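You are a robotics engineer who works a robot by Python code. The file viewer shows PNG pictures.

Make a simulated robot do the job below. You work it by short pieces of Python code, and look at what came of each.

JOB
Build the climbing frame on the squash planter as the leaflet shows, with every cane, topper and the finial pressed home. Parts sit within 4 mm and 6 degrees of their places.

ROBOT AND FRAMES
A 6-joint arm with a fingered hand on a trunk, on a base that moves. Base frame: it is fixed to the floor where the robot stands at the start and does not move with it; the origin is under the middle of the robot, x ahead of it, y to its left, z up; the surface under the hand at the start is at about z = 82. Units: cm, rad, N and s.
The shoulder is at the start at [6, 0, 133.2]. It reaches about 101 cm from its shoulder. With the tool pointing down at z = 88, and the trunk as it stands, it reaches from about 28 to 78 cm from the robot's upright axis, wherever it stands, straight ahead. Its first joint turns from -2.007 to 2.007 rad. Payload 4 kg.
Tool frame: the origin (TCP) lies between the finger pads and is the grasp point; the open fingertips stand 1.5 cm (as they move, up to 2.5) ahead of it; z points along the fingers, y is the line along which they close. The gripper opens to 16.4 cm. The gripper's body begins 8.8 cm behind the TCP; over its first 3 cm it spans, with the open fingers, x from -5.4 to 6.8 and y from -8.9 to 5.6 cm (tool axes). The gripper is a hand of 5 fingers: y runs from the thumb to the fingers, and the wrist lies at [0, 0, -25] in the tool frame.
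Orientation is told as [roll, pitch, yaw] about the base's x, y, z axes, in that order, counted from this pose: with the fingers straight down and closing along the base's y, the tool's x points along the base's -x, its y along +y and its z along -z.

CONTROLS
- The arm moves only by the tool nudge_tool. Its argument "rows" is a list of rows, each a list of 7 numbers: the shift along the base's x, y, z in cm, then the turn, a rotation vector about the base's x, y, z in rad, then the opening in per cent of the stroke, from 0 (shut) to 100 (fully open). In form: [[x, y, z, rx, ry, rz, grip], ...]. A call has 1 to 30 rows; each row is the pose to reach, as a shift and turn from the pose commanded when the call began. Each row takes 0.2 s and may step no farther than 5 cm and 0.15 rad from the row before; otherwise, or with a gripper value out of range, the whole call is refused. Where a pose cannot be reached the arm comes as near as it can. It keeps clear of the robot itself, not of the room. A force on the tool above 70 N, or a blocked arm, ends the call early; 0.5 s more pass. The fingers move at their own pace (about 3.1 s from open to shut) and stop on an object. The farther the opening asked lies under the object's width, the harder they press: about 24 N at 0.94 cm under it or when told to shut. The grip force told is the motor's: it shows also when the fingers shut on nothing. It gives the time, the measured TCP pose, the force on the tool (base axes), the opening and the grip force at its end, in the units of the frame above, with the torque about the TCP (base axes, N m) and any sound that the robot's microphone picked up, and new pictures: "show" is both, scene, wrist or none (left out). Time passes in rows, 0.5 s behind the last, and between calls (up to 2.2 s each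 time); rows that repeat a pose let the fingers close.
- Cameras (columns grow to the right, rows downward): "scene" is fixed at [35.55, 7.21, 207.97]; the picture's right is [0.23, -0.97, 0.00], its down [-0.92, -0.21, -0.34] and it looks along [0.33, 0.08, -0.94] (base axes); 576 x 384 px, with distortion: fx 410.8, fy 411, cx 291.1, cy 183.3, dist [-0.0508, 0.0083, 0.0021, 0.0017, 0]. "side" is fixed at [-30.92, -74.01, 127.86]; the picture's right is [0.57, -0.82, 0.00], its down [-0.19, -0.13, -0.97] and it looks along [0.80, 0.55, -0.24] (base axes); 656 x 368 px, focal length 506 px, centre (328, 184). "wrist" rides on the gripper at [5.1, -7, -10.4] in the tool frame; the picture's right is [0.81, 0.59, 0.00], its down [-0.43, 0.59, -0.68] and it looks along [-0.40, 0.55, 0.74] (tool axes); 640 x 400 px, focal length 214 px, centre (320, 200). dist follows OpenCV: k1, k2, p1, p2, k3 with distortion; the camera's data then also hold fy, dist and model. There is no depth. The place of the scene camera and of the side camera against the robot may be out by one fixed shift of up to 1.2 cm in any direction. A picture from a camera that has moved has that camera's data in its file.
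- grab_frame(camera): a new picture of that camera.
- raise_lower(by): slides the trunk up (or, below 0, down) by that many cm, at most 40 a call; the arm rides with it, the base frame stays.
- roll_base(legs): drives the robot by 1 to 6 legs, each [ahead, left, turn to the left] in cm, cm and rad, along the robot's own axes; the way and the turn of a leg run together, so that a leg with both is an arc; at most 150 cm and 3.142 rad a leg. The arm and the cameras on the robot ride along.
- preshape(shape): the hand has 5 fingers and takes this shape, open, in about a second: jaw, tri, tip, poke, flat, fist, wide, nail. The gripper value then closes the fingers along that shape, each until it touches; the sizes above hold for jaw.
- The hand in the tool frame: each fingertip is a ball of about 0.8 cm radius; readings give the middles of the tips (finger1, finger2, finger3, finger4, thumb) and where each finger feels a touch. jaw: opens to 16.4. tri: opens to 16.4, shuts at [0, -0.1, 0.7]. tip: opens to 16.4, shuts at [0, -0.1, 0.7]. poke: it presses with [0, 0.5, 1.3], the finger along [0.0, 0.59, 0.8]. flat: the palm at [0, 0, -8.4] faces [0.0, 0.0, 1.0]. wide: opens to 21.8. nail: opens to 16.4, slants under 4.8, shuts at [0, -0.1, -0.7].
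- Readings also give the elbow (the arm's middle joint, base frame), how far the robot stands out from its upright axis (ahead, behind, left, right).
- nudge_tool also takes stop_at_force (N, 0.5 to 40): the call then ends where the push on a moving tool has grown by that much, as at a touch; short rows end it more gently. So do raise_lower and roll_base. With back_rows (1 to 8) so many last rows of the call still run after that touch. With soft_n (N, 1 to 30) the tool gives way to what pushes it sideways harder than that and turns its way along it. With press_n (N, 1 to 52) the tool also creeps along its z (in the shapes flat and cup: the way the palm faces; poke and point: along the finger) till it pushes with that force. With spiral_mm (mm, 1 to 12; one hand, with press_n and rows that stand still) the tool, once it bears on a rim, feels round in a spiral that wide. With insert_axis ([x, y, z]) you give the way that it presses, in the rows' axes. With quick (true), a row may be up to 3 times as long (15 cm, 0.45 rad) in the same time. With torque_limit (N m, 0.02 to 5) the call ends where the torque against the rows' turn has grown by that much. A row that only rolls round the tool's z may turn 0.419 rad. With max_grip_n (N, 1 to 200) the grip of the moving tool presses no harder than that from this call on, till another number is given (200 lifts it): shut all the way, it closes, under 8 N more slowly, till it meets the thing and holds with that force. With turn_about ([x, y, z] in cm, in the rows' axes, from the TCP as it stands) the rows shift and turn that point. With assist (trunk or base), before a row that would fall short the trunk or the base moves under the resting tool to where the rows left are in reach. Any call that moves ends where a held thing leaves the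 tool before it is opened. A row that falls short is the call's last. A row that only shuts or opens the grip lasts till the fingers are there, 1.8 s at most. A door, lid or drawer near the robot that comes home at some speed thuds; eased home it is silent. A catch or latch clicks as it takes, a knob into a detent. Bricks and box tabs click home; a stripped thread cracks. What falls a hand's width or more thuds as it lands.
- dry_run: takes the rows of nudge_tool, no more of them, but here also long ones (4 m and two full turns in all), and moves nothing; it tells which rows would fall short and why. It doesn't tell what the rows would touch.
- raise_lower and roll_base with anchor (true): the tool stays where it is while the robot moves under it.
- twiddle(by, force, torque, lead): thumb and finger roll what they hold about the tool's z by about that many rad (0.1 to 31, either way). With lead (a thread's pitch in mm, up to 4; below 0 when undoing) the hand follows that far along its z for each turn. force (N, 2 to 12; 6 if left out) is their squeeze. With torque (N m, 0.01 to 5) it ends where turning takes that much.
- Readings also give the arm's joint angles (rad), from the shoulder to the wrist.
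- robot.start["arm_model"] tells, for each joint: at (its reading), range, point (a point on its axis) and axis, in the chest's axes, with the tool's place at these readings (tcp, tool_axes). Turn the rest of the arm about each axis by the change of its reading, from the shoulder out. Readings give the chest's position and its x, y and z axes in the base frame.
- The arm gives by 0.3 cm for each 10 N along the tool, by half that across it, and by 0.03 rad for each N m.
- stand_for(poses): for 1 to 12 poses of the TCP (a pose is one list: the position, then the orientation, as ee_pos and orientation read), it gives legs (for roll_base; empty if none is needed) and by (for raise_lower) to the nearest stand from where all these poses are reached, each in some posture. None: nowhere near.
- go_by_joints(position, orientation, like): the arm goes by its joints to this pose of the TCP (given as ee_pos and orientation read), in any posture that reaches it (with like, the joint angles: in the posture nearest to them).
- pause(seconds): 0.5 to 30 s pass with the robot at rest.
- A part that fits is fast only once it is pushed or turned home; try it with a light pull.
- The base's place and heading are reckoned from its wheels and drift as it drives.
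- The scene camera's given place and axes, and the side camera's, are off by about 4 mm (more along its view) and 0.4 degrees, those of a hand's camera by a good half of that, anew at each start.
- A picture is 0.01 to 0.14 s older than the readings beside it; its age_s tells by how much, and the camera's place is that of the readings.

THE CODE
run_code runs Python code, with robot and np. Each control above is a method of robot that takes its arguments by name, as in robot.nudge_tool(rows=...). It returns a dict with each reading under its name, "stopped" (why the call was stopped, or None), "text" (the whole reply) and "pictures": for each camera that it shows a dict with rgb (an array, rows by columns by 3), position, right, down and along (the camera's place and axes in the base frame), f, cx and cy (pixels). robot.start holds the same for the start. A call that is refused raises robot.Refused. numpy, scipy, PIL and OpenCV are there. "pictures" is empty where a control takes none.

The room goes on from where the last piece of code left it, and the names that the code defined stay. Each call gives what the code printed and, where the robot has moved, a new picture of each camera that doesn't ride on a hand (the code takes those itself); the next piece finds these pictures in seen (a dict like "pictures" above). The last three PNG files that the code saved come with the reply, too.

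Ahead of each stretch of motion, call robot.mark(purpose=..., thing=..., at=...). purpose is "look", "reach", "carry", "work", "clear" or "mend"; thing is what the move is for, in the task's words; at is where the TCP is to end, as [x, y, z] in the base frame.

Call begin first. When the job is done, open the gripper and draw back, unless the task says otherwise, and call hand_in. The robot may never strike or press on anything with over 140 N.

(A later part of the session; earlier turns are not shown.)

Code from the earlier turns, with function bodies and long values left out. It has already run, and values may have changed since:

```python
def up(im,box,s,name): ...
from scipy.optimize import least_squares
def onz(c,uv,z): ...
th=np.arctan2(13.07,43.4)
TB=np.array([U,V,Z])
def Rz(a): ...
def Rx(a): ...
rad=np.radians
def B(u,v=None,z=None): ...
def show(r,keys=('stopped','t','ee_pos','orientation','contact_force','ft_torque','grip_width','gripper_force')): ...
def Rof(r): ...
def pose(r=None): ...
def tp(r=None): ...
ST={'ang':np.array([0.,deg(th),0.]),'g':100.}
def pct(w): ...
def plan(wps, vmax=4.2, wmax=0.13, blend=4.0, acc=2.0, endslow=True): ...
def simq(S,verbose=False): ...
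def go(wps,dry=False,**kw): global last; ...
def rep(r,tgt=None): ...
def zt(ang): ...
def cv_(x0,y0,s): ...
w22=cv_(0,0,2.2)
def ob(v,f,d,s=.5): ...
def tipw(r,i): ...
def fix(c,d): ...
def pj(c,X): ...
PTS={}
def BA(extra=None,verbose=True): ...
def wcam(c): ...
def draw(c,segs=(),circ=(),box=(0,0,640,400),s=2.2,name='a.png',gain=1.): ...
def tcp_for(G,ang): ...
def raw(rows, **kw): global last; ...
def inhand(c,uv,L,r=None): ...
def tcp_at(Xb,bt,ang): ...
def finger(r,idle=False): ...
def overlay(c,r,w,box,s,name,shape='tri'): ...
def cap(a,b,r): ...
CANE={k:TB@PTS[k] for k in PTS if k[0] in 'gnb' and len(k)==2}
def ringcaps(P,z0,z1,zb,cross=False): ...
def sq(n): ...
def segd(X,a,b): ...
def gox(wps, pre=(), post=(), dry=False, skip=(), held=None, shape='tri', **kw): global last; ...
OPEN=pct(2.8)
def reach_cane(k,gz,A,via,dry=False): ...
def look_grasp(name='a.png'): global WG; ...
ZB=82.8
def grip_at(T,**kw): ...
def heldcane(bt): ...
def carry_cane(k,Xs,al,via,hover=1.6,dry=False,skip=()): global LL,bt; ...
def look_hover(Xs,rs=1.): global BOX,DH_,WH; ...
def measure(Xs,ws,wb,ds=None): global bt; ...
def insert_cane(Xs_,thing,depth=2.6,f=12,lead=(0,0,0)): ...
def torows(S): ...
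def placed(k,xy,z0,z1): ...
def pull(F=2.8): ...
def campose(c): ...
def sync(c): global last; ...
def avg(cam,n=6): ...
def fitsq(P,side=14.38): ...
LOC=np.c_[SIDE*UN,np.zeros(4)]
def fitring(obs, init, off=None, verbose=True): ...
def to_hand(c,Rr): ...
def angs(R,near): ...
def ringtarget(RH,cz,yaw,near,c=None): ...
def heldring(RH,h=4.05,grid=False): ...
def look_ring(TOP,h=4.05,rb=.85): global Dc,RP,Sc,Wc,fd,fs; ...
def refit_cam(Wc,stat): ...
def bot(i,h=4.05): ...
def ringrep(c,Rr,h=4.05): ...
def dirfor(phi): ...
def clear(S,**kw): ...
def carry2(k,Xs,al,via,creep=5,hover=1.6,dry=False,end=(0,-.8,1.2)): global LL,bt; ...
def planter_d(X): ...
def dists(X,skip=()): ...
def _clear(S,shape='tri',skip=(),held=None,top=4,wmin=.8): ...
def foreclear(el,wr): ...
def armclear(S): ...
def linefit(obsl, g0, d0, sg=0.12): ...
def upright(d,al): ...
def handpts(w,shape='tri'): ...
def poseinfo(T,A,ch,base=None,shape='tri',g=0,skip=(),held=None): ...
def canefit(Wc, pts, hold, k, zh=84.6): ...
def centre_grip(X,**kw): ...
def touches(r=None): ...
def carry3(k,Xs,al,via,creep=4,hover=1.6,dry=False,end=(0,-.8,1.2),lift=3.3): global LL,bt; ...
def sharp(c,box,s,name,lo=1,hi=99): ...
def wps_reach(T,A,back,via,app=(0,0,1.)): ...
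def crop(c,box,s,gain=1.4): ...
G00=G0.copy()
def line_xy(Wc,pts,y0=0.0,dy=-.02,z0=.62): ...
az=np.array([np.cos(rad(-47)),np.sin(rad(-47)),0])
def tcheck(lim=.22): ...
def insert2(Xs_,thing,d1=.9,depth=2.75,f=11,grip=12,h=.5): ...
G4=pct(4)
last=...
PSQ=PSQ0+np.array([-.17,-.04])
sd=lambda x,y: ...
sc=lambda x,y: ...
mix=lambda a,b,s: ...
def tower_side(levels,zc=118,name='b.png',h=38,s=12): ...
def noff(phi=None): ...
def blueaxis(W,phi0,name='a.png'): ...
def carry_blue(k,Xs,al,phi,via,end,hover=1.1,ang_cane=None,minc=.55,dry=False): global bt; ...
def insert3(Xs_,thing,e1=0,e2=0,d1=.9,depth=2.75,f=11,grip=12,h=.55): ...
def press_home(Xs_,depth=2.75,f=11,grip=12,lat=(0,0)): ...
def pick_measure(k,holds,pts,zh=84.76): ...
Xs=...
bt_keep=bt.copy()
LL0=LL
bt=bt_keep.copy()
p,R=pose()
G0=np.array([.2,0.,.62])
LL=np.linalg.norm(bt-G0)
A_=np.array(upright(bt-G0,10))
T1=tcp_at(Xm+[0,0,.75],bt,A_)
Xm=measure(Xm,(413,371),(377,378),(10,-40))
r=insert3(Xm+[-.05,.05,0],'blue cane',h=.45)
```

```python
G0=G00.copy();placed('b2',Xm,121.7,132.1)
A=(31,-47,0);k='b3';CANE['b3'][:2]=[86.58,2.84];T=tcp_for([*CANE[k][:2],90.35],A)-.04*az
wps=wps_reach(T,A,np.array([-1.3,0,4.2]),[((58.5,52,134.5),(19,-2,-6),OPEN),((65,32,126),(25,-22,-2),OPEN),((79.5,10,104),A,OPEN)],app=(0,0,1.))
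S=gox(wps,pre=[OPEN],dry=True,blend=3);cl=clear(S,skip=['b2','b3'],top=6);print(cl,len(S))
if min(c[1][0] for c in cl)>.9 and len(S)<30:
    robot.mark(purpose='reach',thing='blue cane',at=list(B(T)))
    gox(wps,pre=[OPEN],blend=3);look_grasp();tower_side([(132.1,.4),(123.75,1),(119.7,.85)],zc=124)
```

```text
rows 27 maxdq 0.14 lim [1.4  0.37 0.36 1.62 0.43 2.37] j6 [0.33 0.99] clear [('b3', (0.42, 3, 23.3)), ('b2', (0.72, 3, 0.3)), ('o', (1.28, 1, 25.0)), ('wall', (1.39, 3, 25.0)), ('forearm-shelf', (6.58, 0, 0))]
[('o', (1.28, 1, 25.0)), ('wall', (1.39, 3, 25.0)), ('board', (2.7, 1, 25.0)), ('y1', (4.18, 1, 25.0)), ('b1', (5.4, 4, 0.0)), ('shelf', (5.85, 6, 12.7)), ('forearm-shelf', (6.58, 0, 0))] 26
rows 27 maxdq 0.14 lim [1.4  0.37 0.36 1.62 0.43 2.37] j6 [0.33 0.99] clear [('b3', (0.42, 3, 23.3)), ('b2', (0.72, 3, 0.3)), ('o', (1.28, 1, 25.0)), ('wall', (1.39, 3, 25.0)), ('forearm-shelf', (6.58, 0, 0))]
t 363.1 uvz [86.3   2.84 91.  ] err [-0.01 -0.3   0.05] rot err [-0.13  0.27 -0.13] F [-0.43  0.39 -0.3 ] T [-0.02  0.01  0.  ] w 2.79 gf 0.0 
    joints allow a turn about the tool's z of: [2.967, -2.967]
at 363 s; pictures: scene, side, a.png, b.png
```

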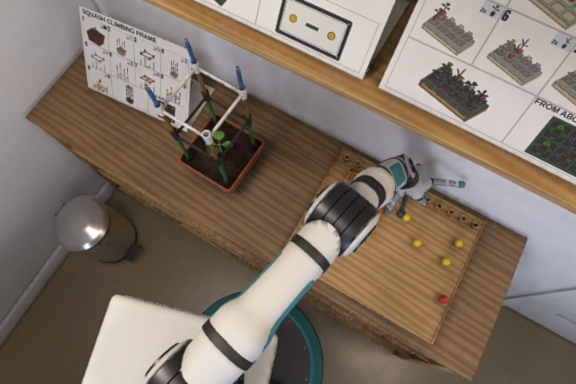

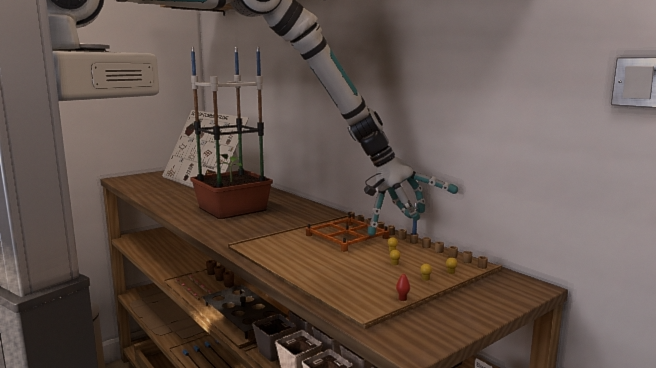

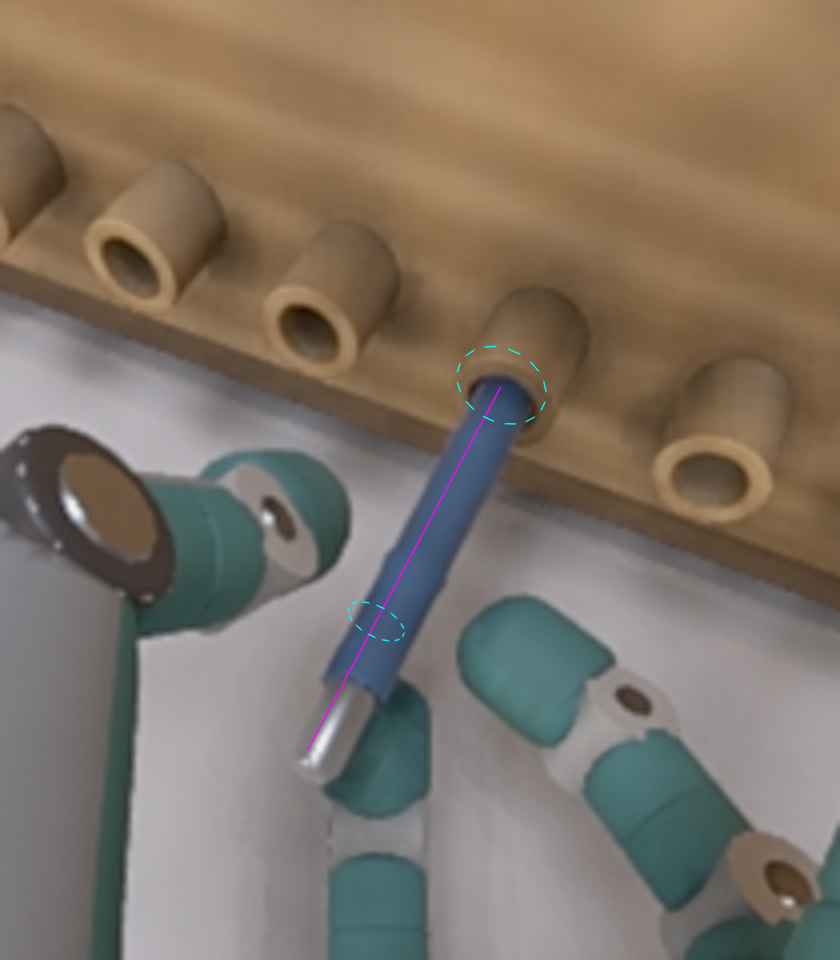

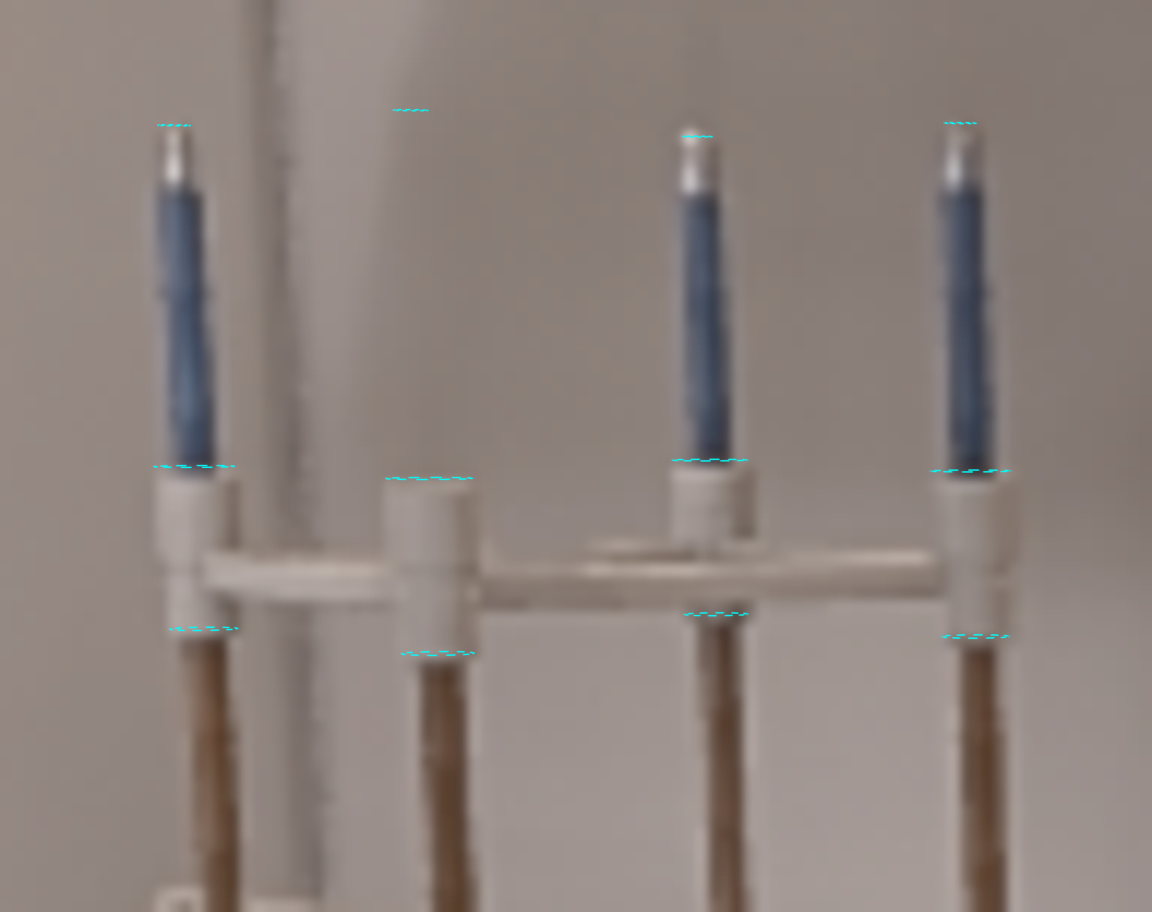

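```python
X=pick_measure('b3',[(311,330),(712,479)],[(356,690),(415,570),(480,445),(317,765)])
X=X-B(*(.04*az));p,R=pose();ok=False
Gn=p+R@G0;dd=TB@(X-Gn);dd[1]*=.6;X=Gn+B(*dd)
if np.linalg.norm(dd)<.45:
    centre_grip(X,max_grip_n=6.5);ok=max(map(abs,noff()))<.17
if ok:
    LL=(tp()+TB@pose()[1]@G0)[2]-ZB;print('LL',LL)
    Xs=np.r_[PSQ[2],123.72]
    robot.mark(purpose='carry',thing='blue cane',at=list(B(Xs+[-.3,0,9.5])))
    raw([[0,0,1.,0],[0,0,2.3,0],[0,0,3.4,0]]);o=noff()
    via=[((80,8,105),-43),((63,36,131.5),-14)]
    if max(map(abs,o))<.22:
        r=carry_blue('b3',Xs,-3,25,via,(.3,-3,.8),ang_cane=25,hover=1.4,minc=.5)
```

```text
holder [86.64  2.77 84.76]
res [-0.7  1.2  0.5 -0.3 -0.6 -0.3  0.2  1. ]
cane [86.65  2.81 90.45] in tool [0.02 0.21 0.6 ] shift [ 0.18  0.2  -0.  ]
t 366.2 uvz [86.5   3.22 90.88]  rot err [-0.13  0.27 -0.13] F [-0.14  0.48 -0.2 ] T [-0.01  0.04  0.02] w 0.7 gf 6.6 
    mean force: [0.08, 0.1, 0.25]
    touch: [-, [0.41, 0.55, 0.86], [-0.33, 0.45, 0.43], -, [-0.01, -0.53, 0.63]]
    joints allow a turn about the tool's z of: [2.967, -2.967]
offset across cane: fingers 0.02 thumb -0.01
LL 7.54880637065547
t 367.3 uvz [86.52  3.16 94.22]  rot err [-0.13  0.27 -0.13] F [0.53 0.68 0.8 ] T [-0.03 -0.01  0.01] w 0.7 gf 6.8 
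    touch: [-, [0.37, 0.65, 0.79], [-0.27, 0.51, 0.48], -, [0.01, -0.54, 0.67]]
    joints allow a turn about the tool's z of: [2.967, -2.967]
offset across cane: fingers 0.04 thumb -0.02
rows 21 maxdq 0.15 lim [1.45 0.31 0.35 1.62 0.68 2.37] j6 [0.28 0.74] clear [('w', (0.7, 9, 20.0)), ('wall', (2.26, 4, 0.0)), ('n4', (3.6, 9, 20.0)), ('board', (4.63, 9, 0.0)), ('forearm-shelf', (5.94, 0, 0))]
[('w', (0.7, 9, 20.0)), ('wall', (2.26, 4, 0.0)), ('n4', (3.6, 9, 20.0)), ('board', (4.63, 9, 0.0)), ('o', (5.18, 1, 0.0)), ('shelf', (5.2, 6, 9.0)), ('forearm-shelf', (5.94, 0, 0))] [ 58.41  55.05 133.23]
rows 21 maxdq 0.15 lim [1.45 0.31 0.35 1.62 0.68 2.37] j6 [0.28 0.74] clear [('w', (0.7, 9, 20.0)), ('wall', (2.26, 4, 0.0)), ('n4', (3.6, 9, 20.0)), ('board', (4.63, 9, 0.0)), ('forearm-shelf', (5.94, 0, 0))]
t 372.6 uvz [ 58.37  55.37 133.39] err [-0.03  0.33  0.16] rot err [0.27 0.12 0.04] F [-0.3 -0.4 -0.5] T [0.03 0.02 0.01] w 0.7 gf 7.3 
    touch: [-, [0.36, 0.73, 0.78], [-0.14, 0.58, 0.53], -, [0.02, -0.5, 0.61]]
    joints allow a turn about the tool's z of: [3.316, -2.618]
pred bottom px [392.84 472.16] socket px [419.44 343.51]
at 373 s; pictures: scene, side, a.png, b.png
```

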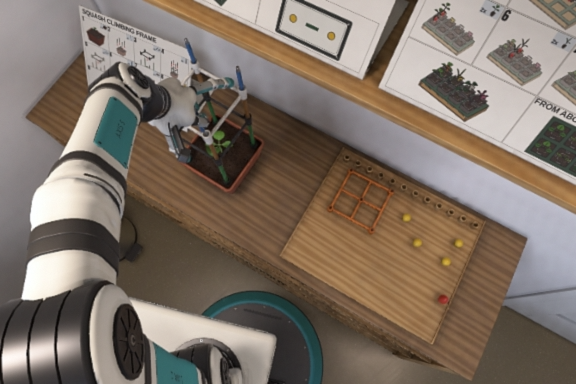

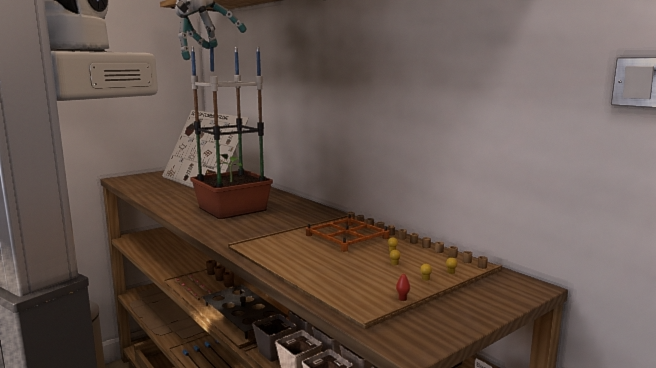

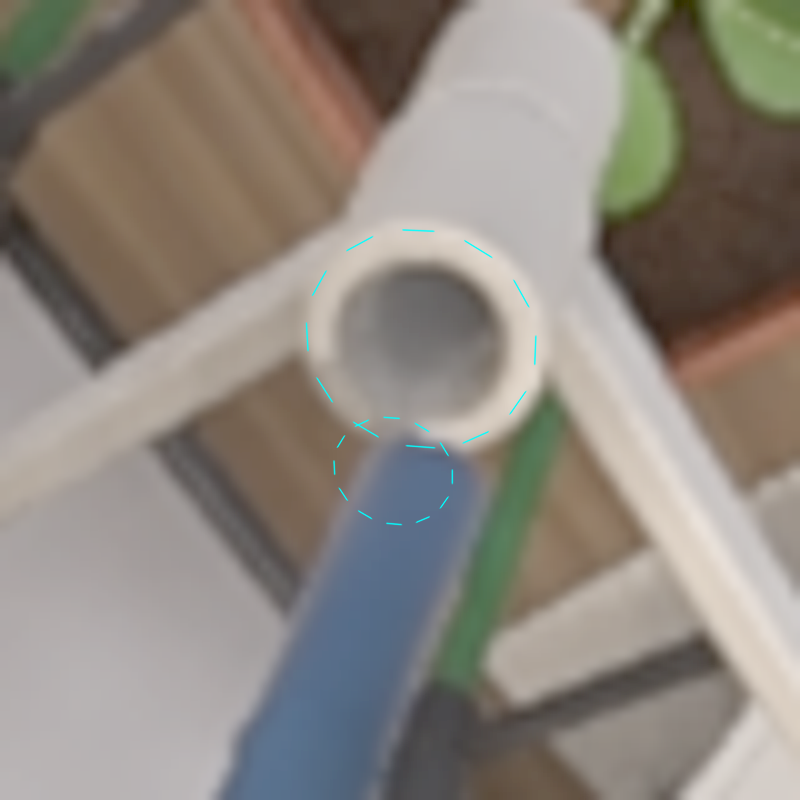

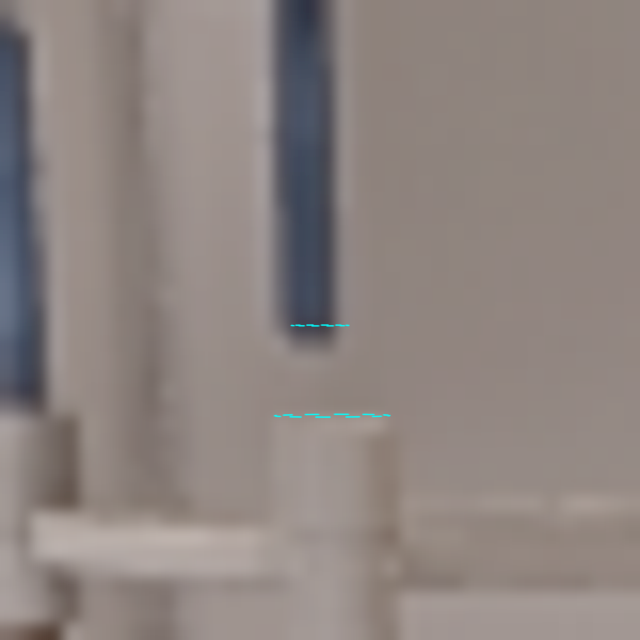

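```python
Xm=measure(Xs,(423,340),(423,492),(-25,-74))
r=insert3(Xm+[-.03,.14,0],'blue cane')
if r is None: look_hover(Xm)
```

```text
socket [ 58.61  54.97 123.72] foot-socket [-0.06  0.59  1.39] L 7.72 res [ 0.88 -0.21  1.14  0.73 -1.29] upright [25.8  -3.    3.53]
t 375.1 uvz [ 58.36  55.11 130.96] err [ 0.04 -0.07 -0.14] rot err [ 0.05 -0.17  0.07] F [ 0.19  0.06 -0.1 ] T [ 0.07 -0.01 -0.02] w 0.71 gf 6.5 
    touch: [-, [0.39, 0.73, 0.81], [-0.16, 0.63, 0.48], -, [-0.03, -0.5, 0.54]]
    joints allow a turn about the tool's z of: [3.316, -2.443]
foot-socket [ 0.06 -0.05 -1.04]
t 376.5 uvz [ 58.4   55.16 129.78]  rot err [ 0.1  -0.54  0.15] F [ 0.22 -2.13  9.6 ] T [-0.01 -0.   -0.01] w 0.73 gf 12.1 
    touch: [-, [0.29, 0.58, 0.7], [-0.31, 0.46, 0.42], -, [0.03, -0.5, 0.64]]
    joints allow a turn about the tool's z of: [3.316, -2.618]
    heard: snap
foot-socket [ 0.16  0.02 -2.21]
at 377 s; pictures: scene, side
```

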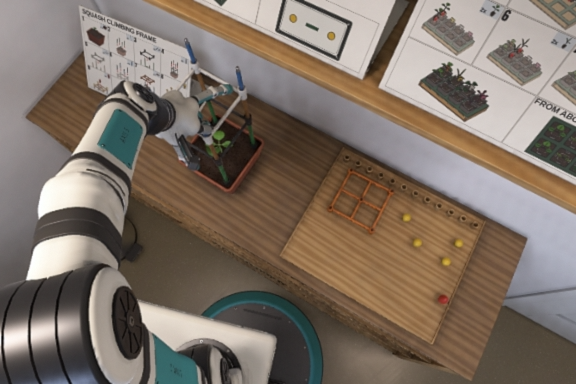

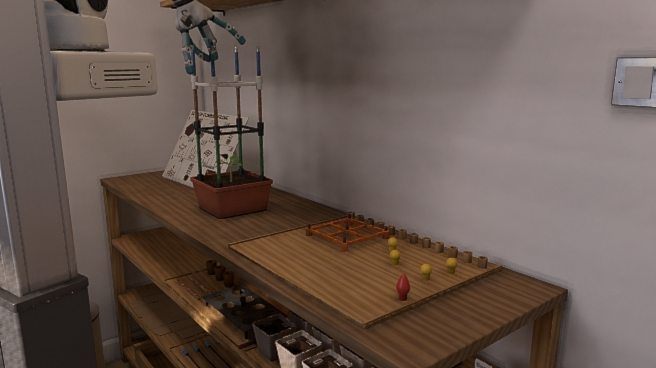

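```python
placed('b3',Xm,121.7,132.1)
O4=np.array([68.82,24.14])+[-.05,-.15]
A=(0,-3,48.4);T=np.r_[O4,84.75];p=tp()
wps=[(p-4.5*zt(ST['ang'])+[0,0,.4],None,OPEN,2.5),((58,40,130),(14,-3,14),G4),((65,26,108),(2,-3,42),G4),(T+[0,0,6],A,G4),(T,A,G4,1.2)]
S=gox(wps,pre=[OPEN],dry=True,blend=4);cl=clear(S,skip=['b3','o']);print(cl,len(S))
if min(c[1][0] for c in cl)>.7 and len(S)<30 and simq(S)[0]['maxdq'].max()<.25:
    robot.mark(purpose='reach',thing='orange grid',at=list(B(T)))
    gox(wps,pre=[OPEN],blend=4)
    WG=avg('wrist',4);p,R=pose()
    draw(wcam(WG),circ=[(PTS['o%d'%i],.3) for i in(1,2,3,4)]+[(B(*tp()[:2],84.5),.95)],name='a.png',gain=1.2)
    draw(wcam(WG),circ=[(B(*tp()[:2],84.5),.95),(B(*tp()[:2],85.6),.3)],box=(260,120,390,240),s=8,name='c.png',gain=1.4)
    tower_side([(132.1,.4),(123.75,1),(119.7,.85)],zc=124)
```

```text
rows 22 maxdq 0.22 lim [1.48 0.31 0.35 2.31 0.68 0.59] j6 [0.36 0.74] clear [('b3', (0.35, 3, 1.3)), ('o', (0.61, 5, 20.0)), ('board', (0.75, 2, 20.0)), ('w', (5.67, 2, 0.0)), ('forearm-shelf', (6.97, 0, 0))]
[('board', (0.75, 2, 20.0)), ('w', (5.67, 2, 0.0)), ('shelf', (6.03, 6, 8.3)), ('forearm-shelf', (6.97, 0, 0)), ('b4', (6.99, 4, 0.0))] 21
rows 22 maxdq 0.22 lim [1.48 0.31 0.35 2.31 0.68 0.59] j6 [0.36 0.74] clear [('b3', (0.35, 3, 1.3)), ('o', (0.61, 5, 20.0)), ('board', (0.75, 2, 20.0)), ('w', (5.67, 2, 0.0)), ('forearm-shelf', (6.97, 0, 0))]
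t 383.9 uvz [68.63 23.79 84.83] err [-0.14 -0.2   0.08] rot err [-0.18  0.1   0.18] F [-1.22 -0.47 -0.2 ] T [-0.02 -0.01 -0.02] w 3.88 gf 0.0 
    joints allow a turn about the tool's z of: [5.411, -0.524]
at 384 s; pictures: scene, side, a.png, c.png, b.png
```

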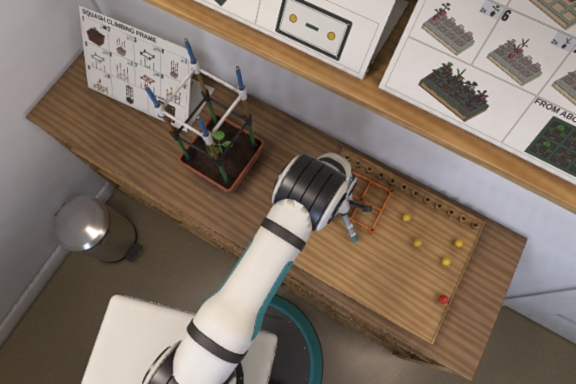

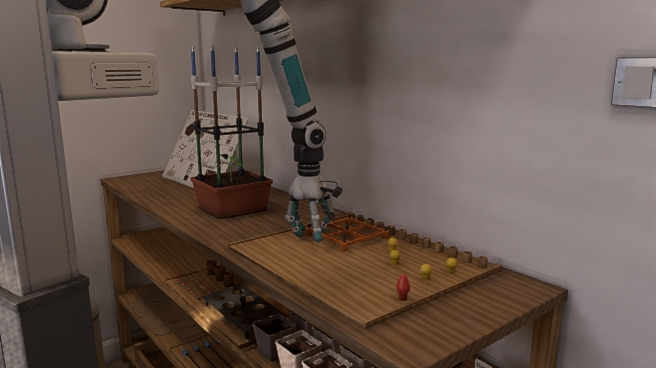

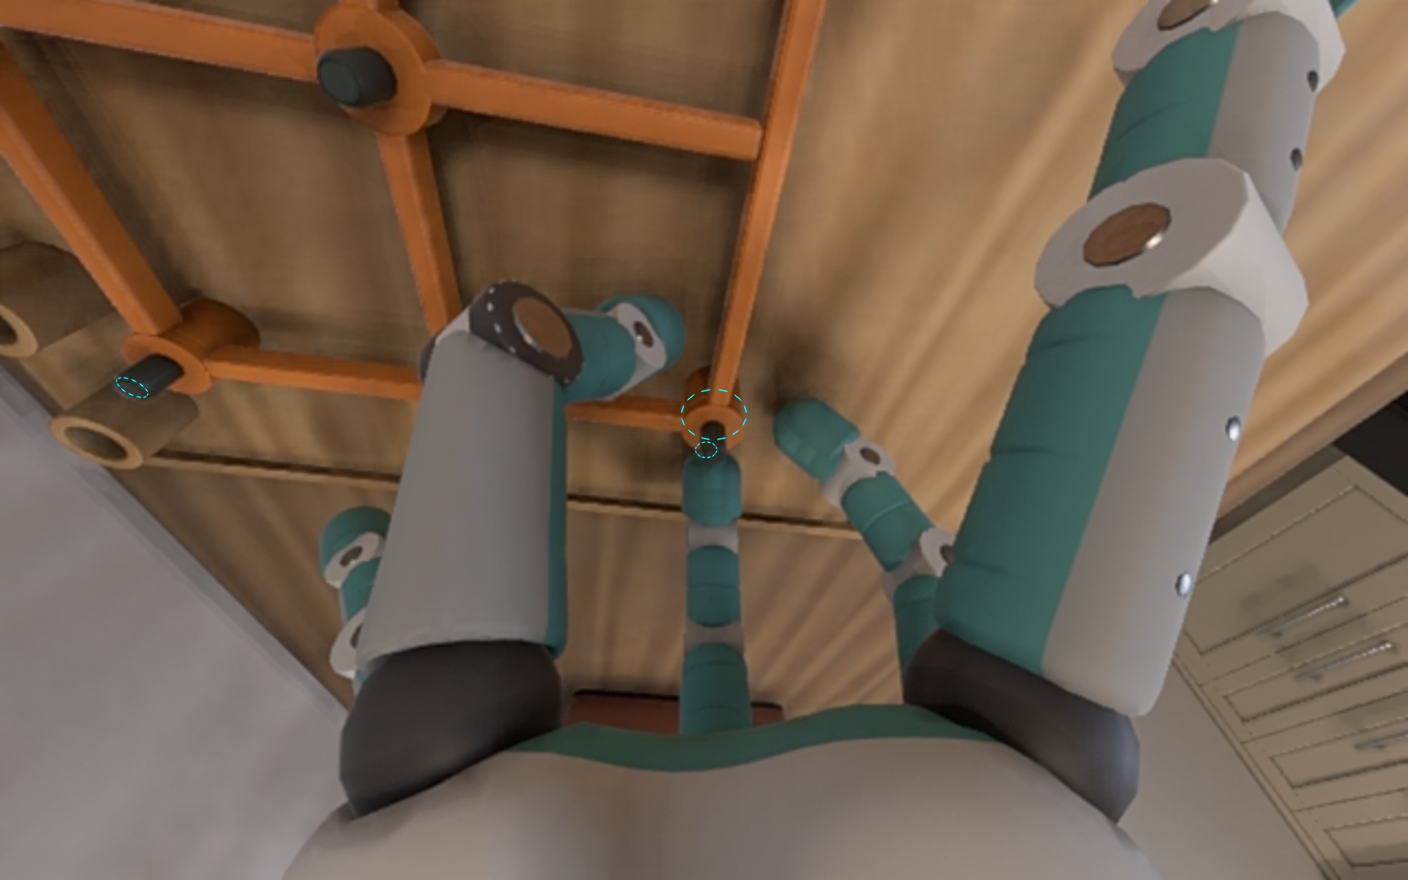

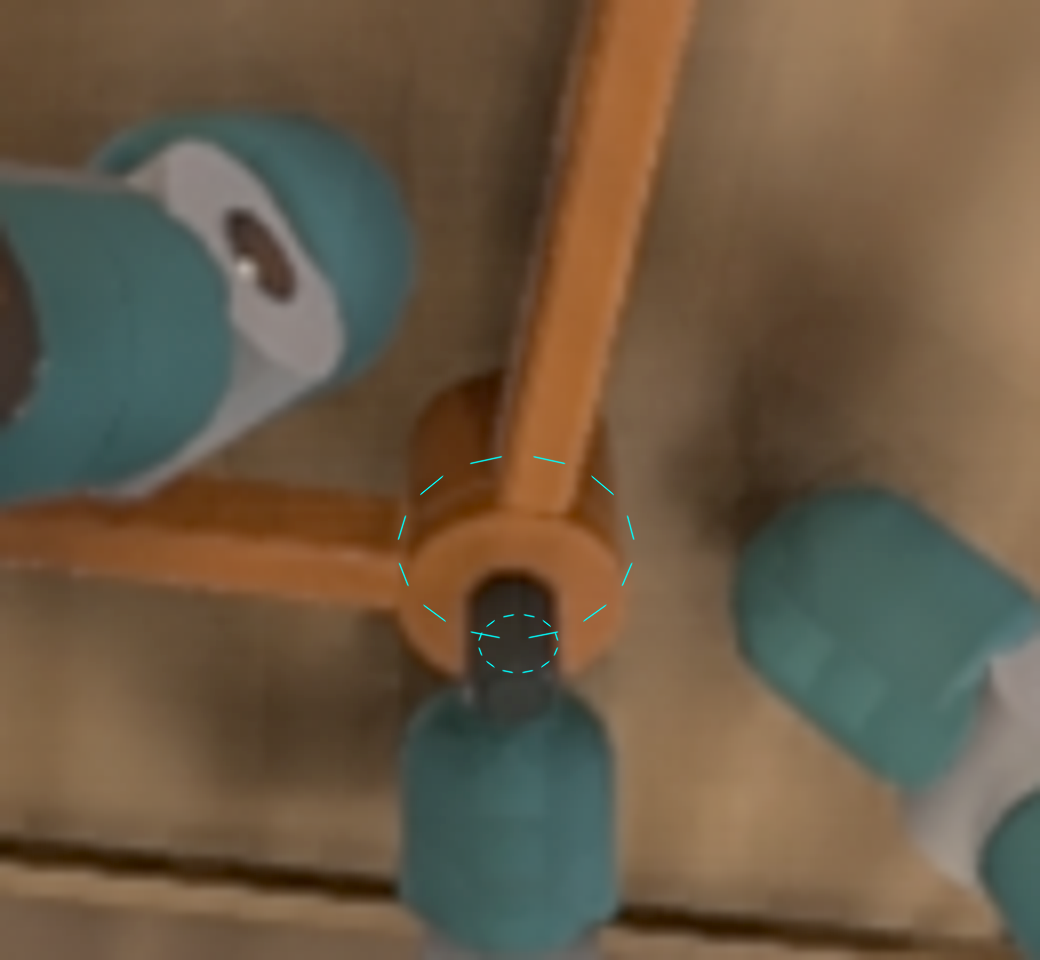

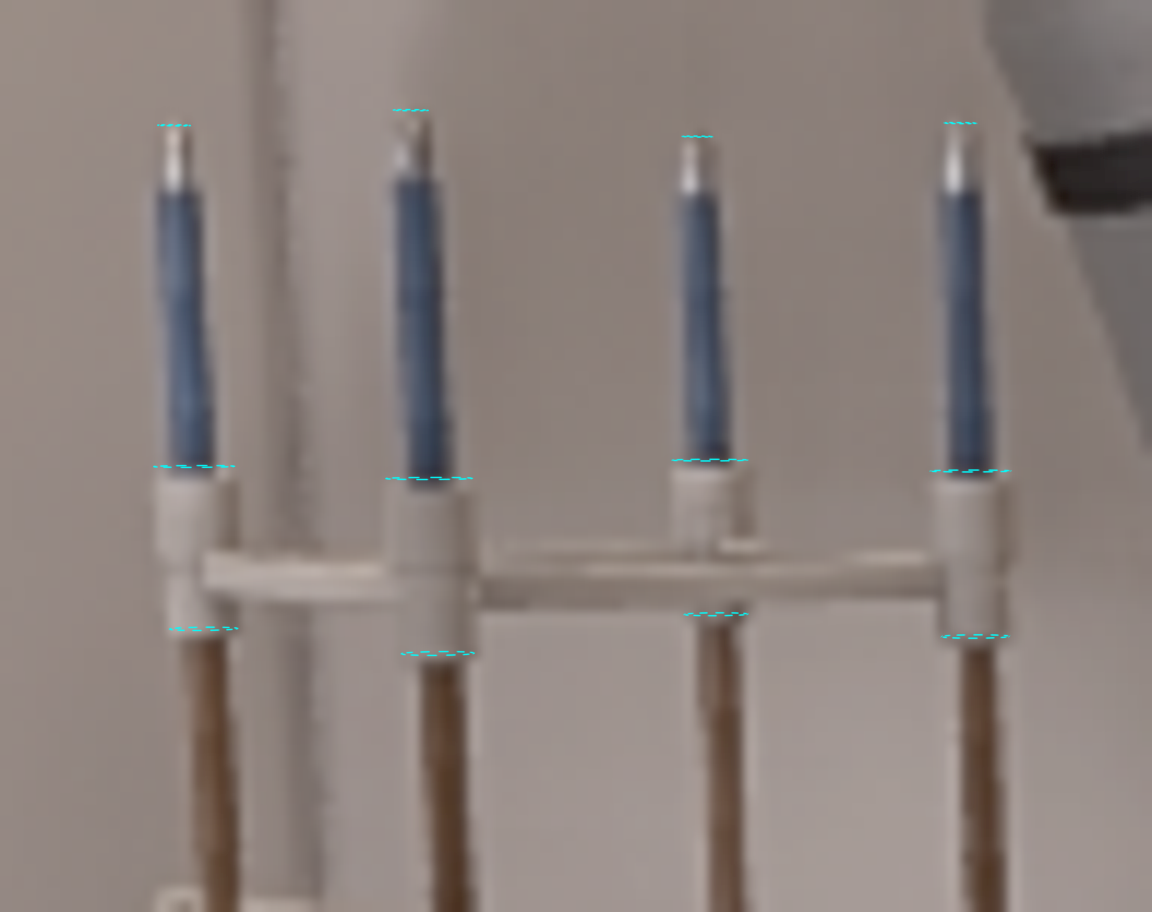

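```python
Wc=wcam(WG);cw=cv_(260,120,8)
P1=onz(Wc,w22(131,387),85.6);print('peg1',TB@P1)
zs=least_squares(lambda z:pj(Wc,np.r_[P1[:2],z[0]])-w22(168,361),[84.5]).x[0];print('sleeve top z',zs)
zb=least_squares(lambda z:pj(Wc,np.r_[P1[:2],z[0]])-w22(222,325),[82.5]).x[0];print('sleeve bottom z',zb)
Xc=TB@onz(Wc,cw(513,603),zs);Xp=TB@onz(Wc,cw(511,685),85.6);print(Xc,Xp,np.linalg.norm((Xp-TB@P1)[:2]))
print('centre peg',TB@onz(Wc,w22(341,78),85.6),TB@onz(Wc,w22(372,67),zs))
up(WG['rgb'],(30,120,140,200),10,'a.png');up(WG['rgb'],(120,0,230,80),10,'b.png')
```

```text
peg1 [83.28 24.3  85.6 ]
sleeve top z 84.48235735661234
sleeve bottom z 82.57148372745283
[68.59 24.34 84.48] [68.65 24.21 85.6 ] 14.629572478986224
centre peg [75.99 16.93 85.6 ] [76.05 16.88 84.48]
at 384 s; pictures: a.png, b.png
```

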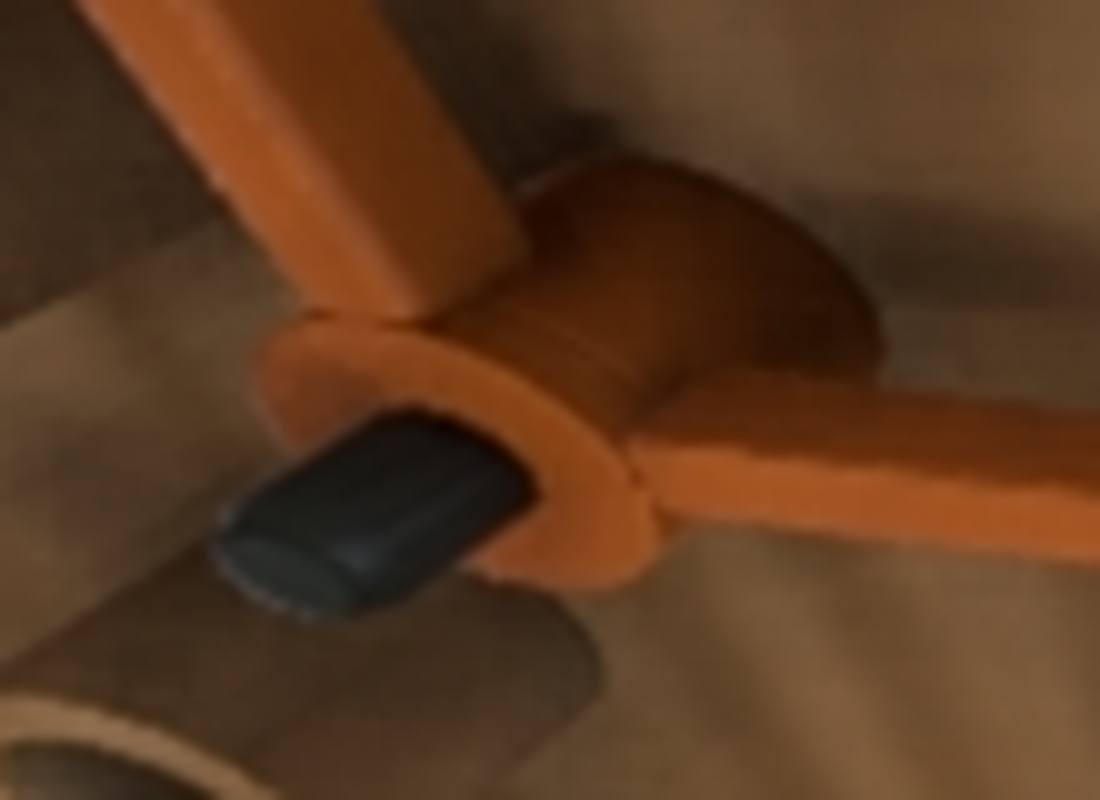

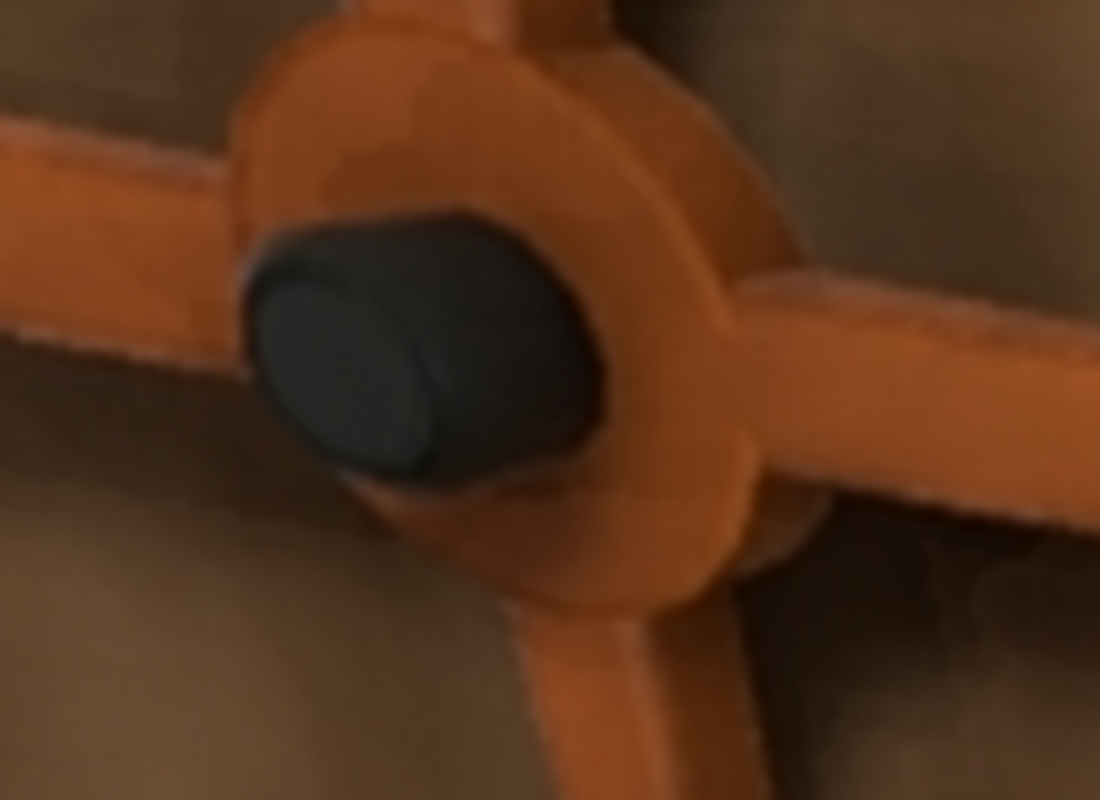

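```python
d=np.array([.05,.22,-.4])
raw([[*d,ST['g']],[*d,ST['g']],[*d,0],[*d,0]],max_grip_n=200);print(last['fingertips'])
t=touches()
if t and t[1] and t[2] and t[4]:
    Rr=Rz(rad(.4)-th);c=B(*tp()[:2],84.6)-Rr@LOC[3];RH=to_hand(c,Rr)
    robot.mark(purpose='carry',thing='orange grid',at=list(B(*PSQ[3],136)))
    p=tp();gox([(p+[0,0,3],None,0,1.2),(p+[-2.5,1,11],None,0,2.2)],skip=['o'],acc=1.)
    TOP=132.1;look_ring(TOP,h=2.0,rb=.95)
```

```text
t 385.3 uvz [68.7  24.17 84.39]  rot err [-0.08  0.15  0.18] F [0.78 1.91 1.  ] T [0.05 0.03 0.  ] w 1.77 gf 0.0 
    mean force: [-0.09, 0.39, 1.88]
    touch: [-, -, [-0.99, 1.43, 1.64], -, -]
    joints allow a turn about the tool's z of: [5.411, -0.524]
[[11.3, -3.62, -1.13], [1.14, 1.47, 0.78], [-1.15, 1.52, 0.7], [-11.22, -3.65, -1.08], [0.03, -1.7, 0.66]]
at 385 s; pictures: scene, side
```

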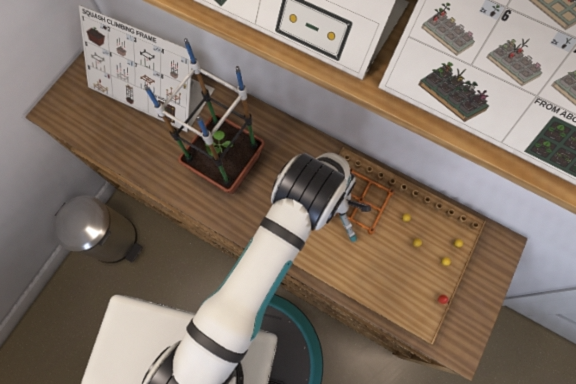

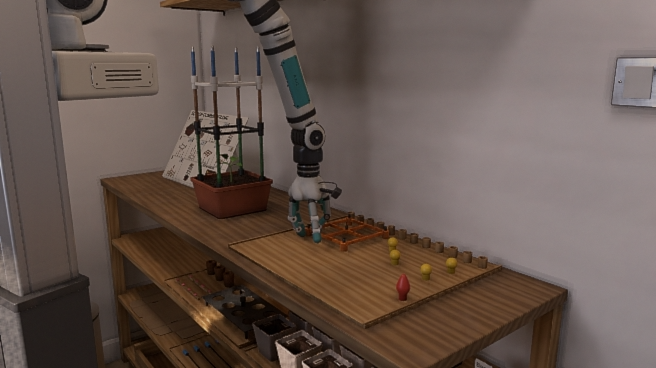

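```python
raw([[0,0,.17,0]]*4);print(last['fingertips'])
t=touches()
if t and t[1] and t[2] and t[4] and last['gripper_force']>12:
    Rr=Rz(rad(.4)-th);c=B(*tp()[:2],84.7)-Rr@LOC[3];RH=to_hand(c,Rr)
    robot.mark(purpose='carry',thing='orange grid',at=list(B(*PSQ[3],136)))
    p=tp();gox([(p+[0,0,3],None,0,1.2),(p+[-2.5,1,11],None,0,2.2)],skip=['o'],acc=1.)
    TOP=132.1;look_ring(TOP,h=2.0,rb=.95)
```

```text
t 386.7 uvz [68.74 23.93 84.47]  rot err [-0.18  0.1   0.18] F [ 0.27  0.5  -0.2 ] T [ 0.01 -0.01  0.01] w 1.3 gf 16.9 
    mean force: [-0.08, -0.1, -0.15]
    touch: [-, [0.62, 0.68, 0.71], [-0.64, 0.71, 0.61], -, [0.09, -0.86, 0.62]]
    joints allow a turn about the tool's z of: [5.411, -0.524]
[[9.45, -3.09, 0.17], [0.76, 1.22, 0.74], [-0.7, 1.08, 0.57], [-9.44, -3.11, 0.2], [0.01, -1.29, 0.57]]
rows 8 maxdq 0.05 lim [1.62 1.29 0.78 2.86 1.03 0.6 ] j6 [0.35 0.38] clear [('board', (1.46, 2, 0.0)), ('forearm-shelf', (9.86, 0, 0)), ('wall', (12.43, 4, 0.0)), ('y1', (16.28, 7, 0.0)), ('y2', (17.6, 1, 0.0))]
t 388.8 uvz [66.24 25.02 95.42] err [-0.    0.1  -0.05] rot err [-0.08  0.15  0.18] F [ 0.63 -0.02 -1.4 ] T [0.04 0.03 0.01] w 1.23 gf 23.8 
    touch: [-, [0.74, 0.67, 0.61], [-0.51, 0.63, 0.55], -, [0.08, -0.95, 0.61]]
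    joints allow a turn about the tool's z of: [5.411, -0.524]
at 389 s; pictures: scene, side, a.png, b.png, c.png
```

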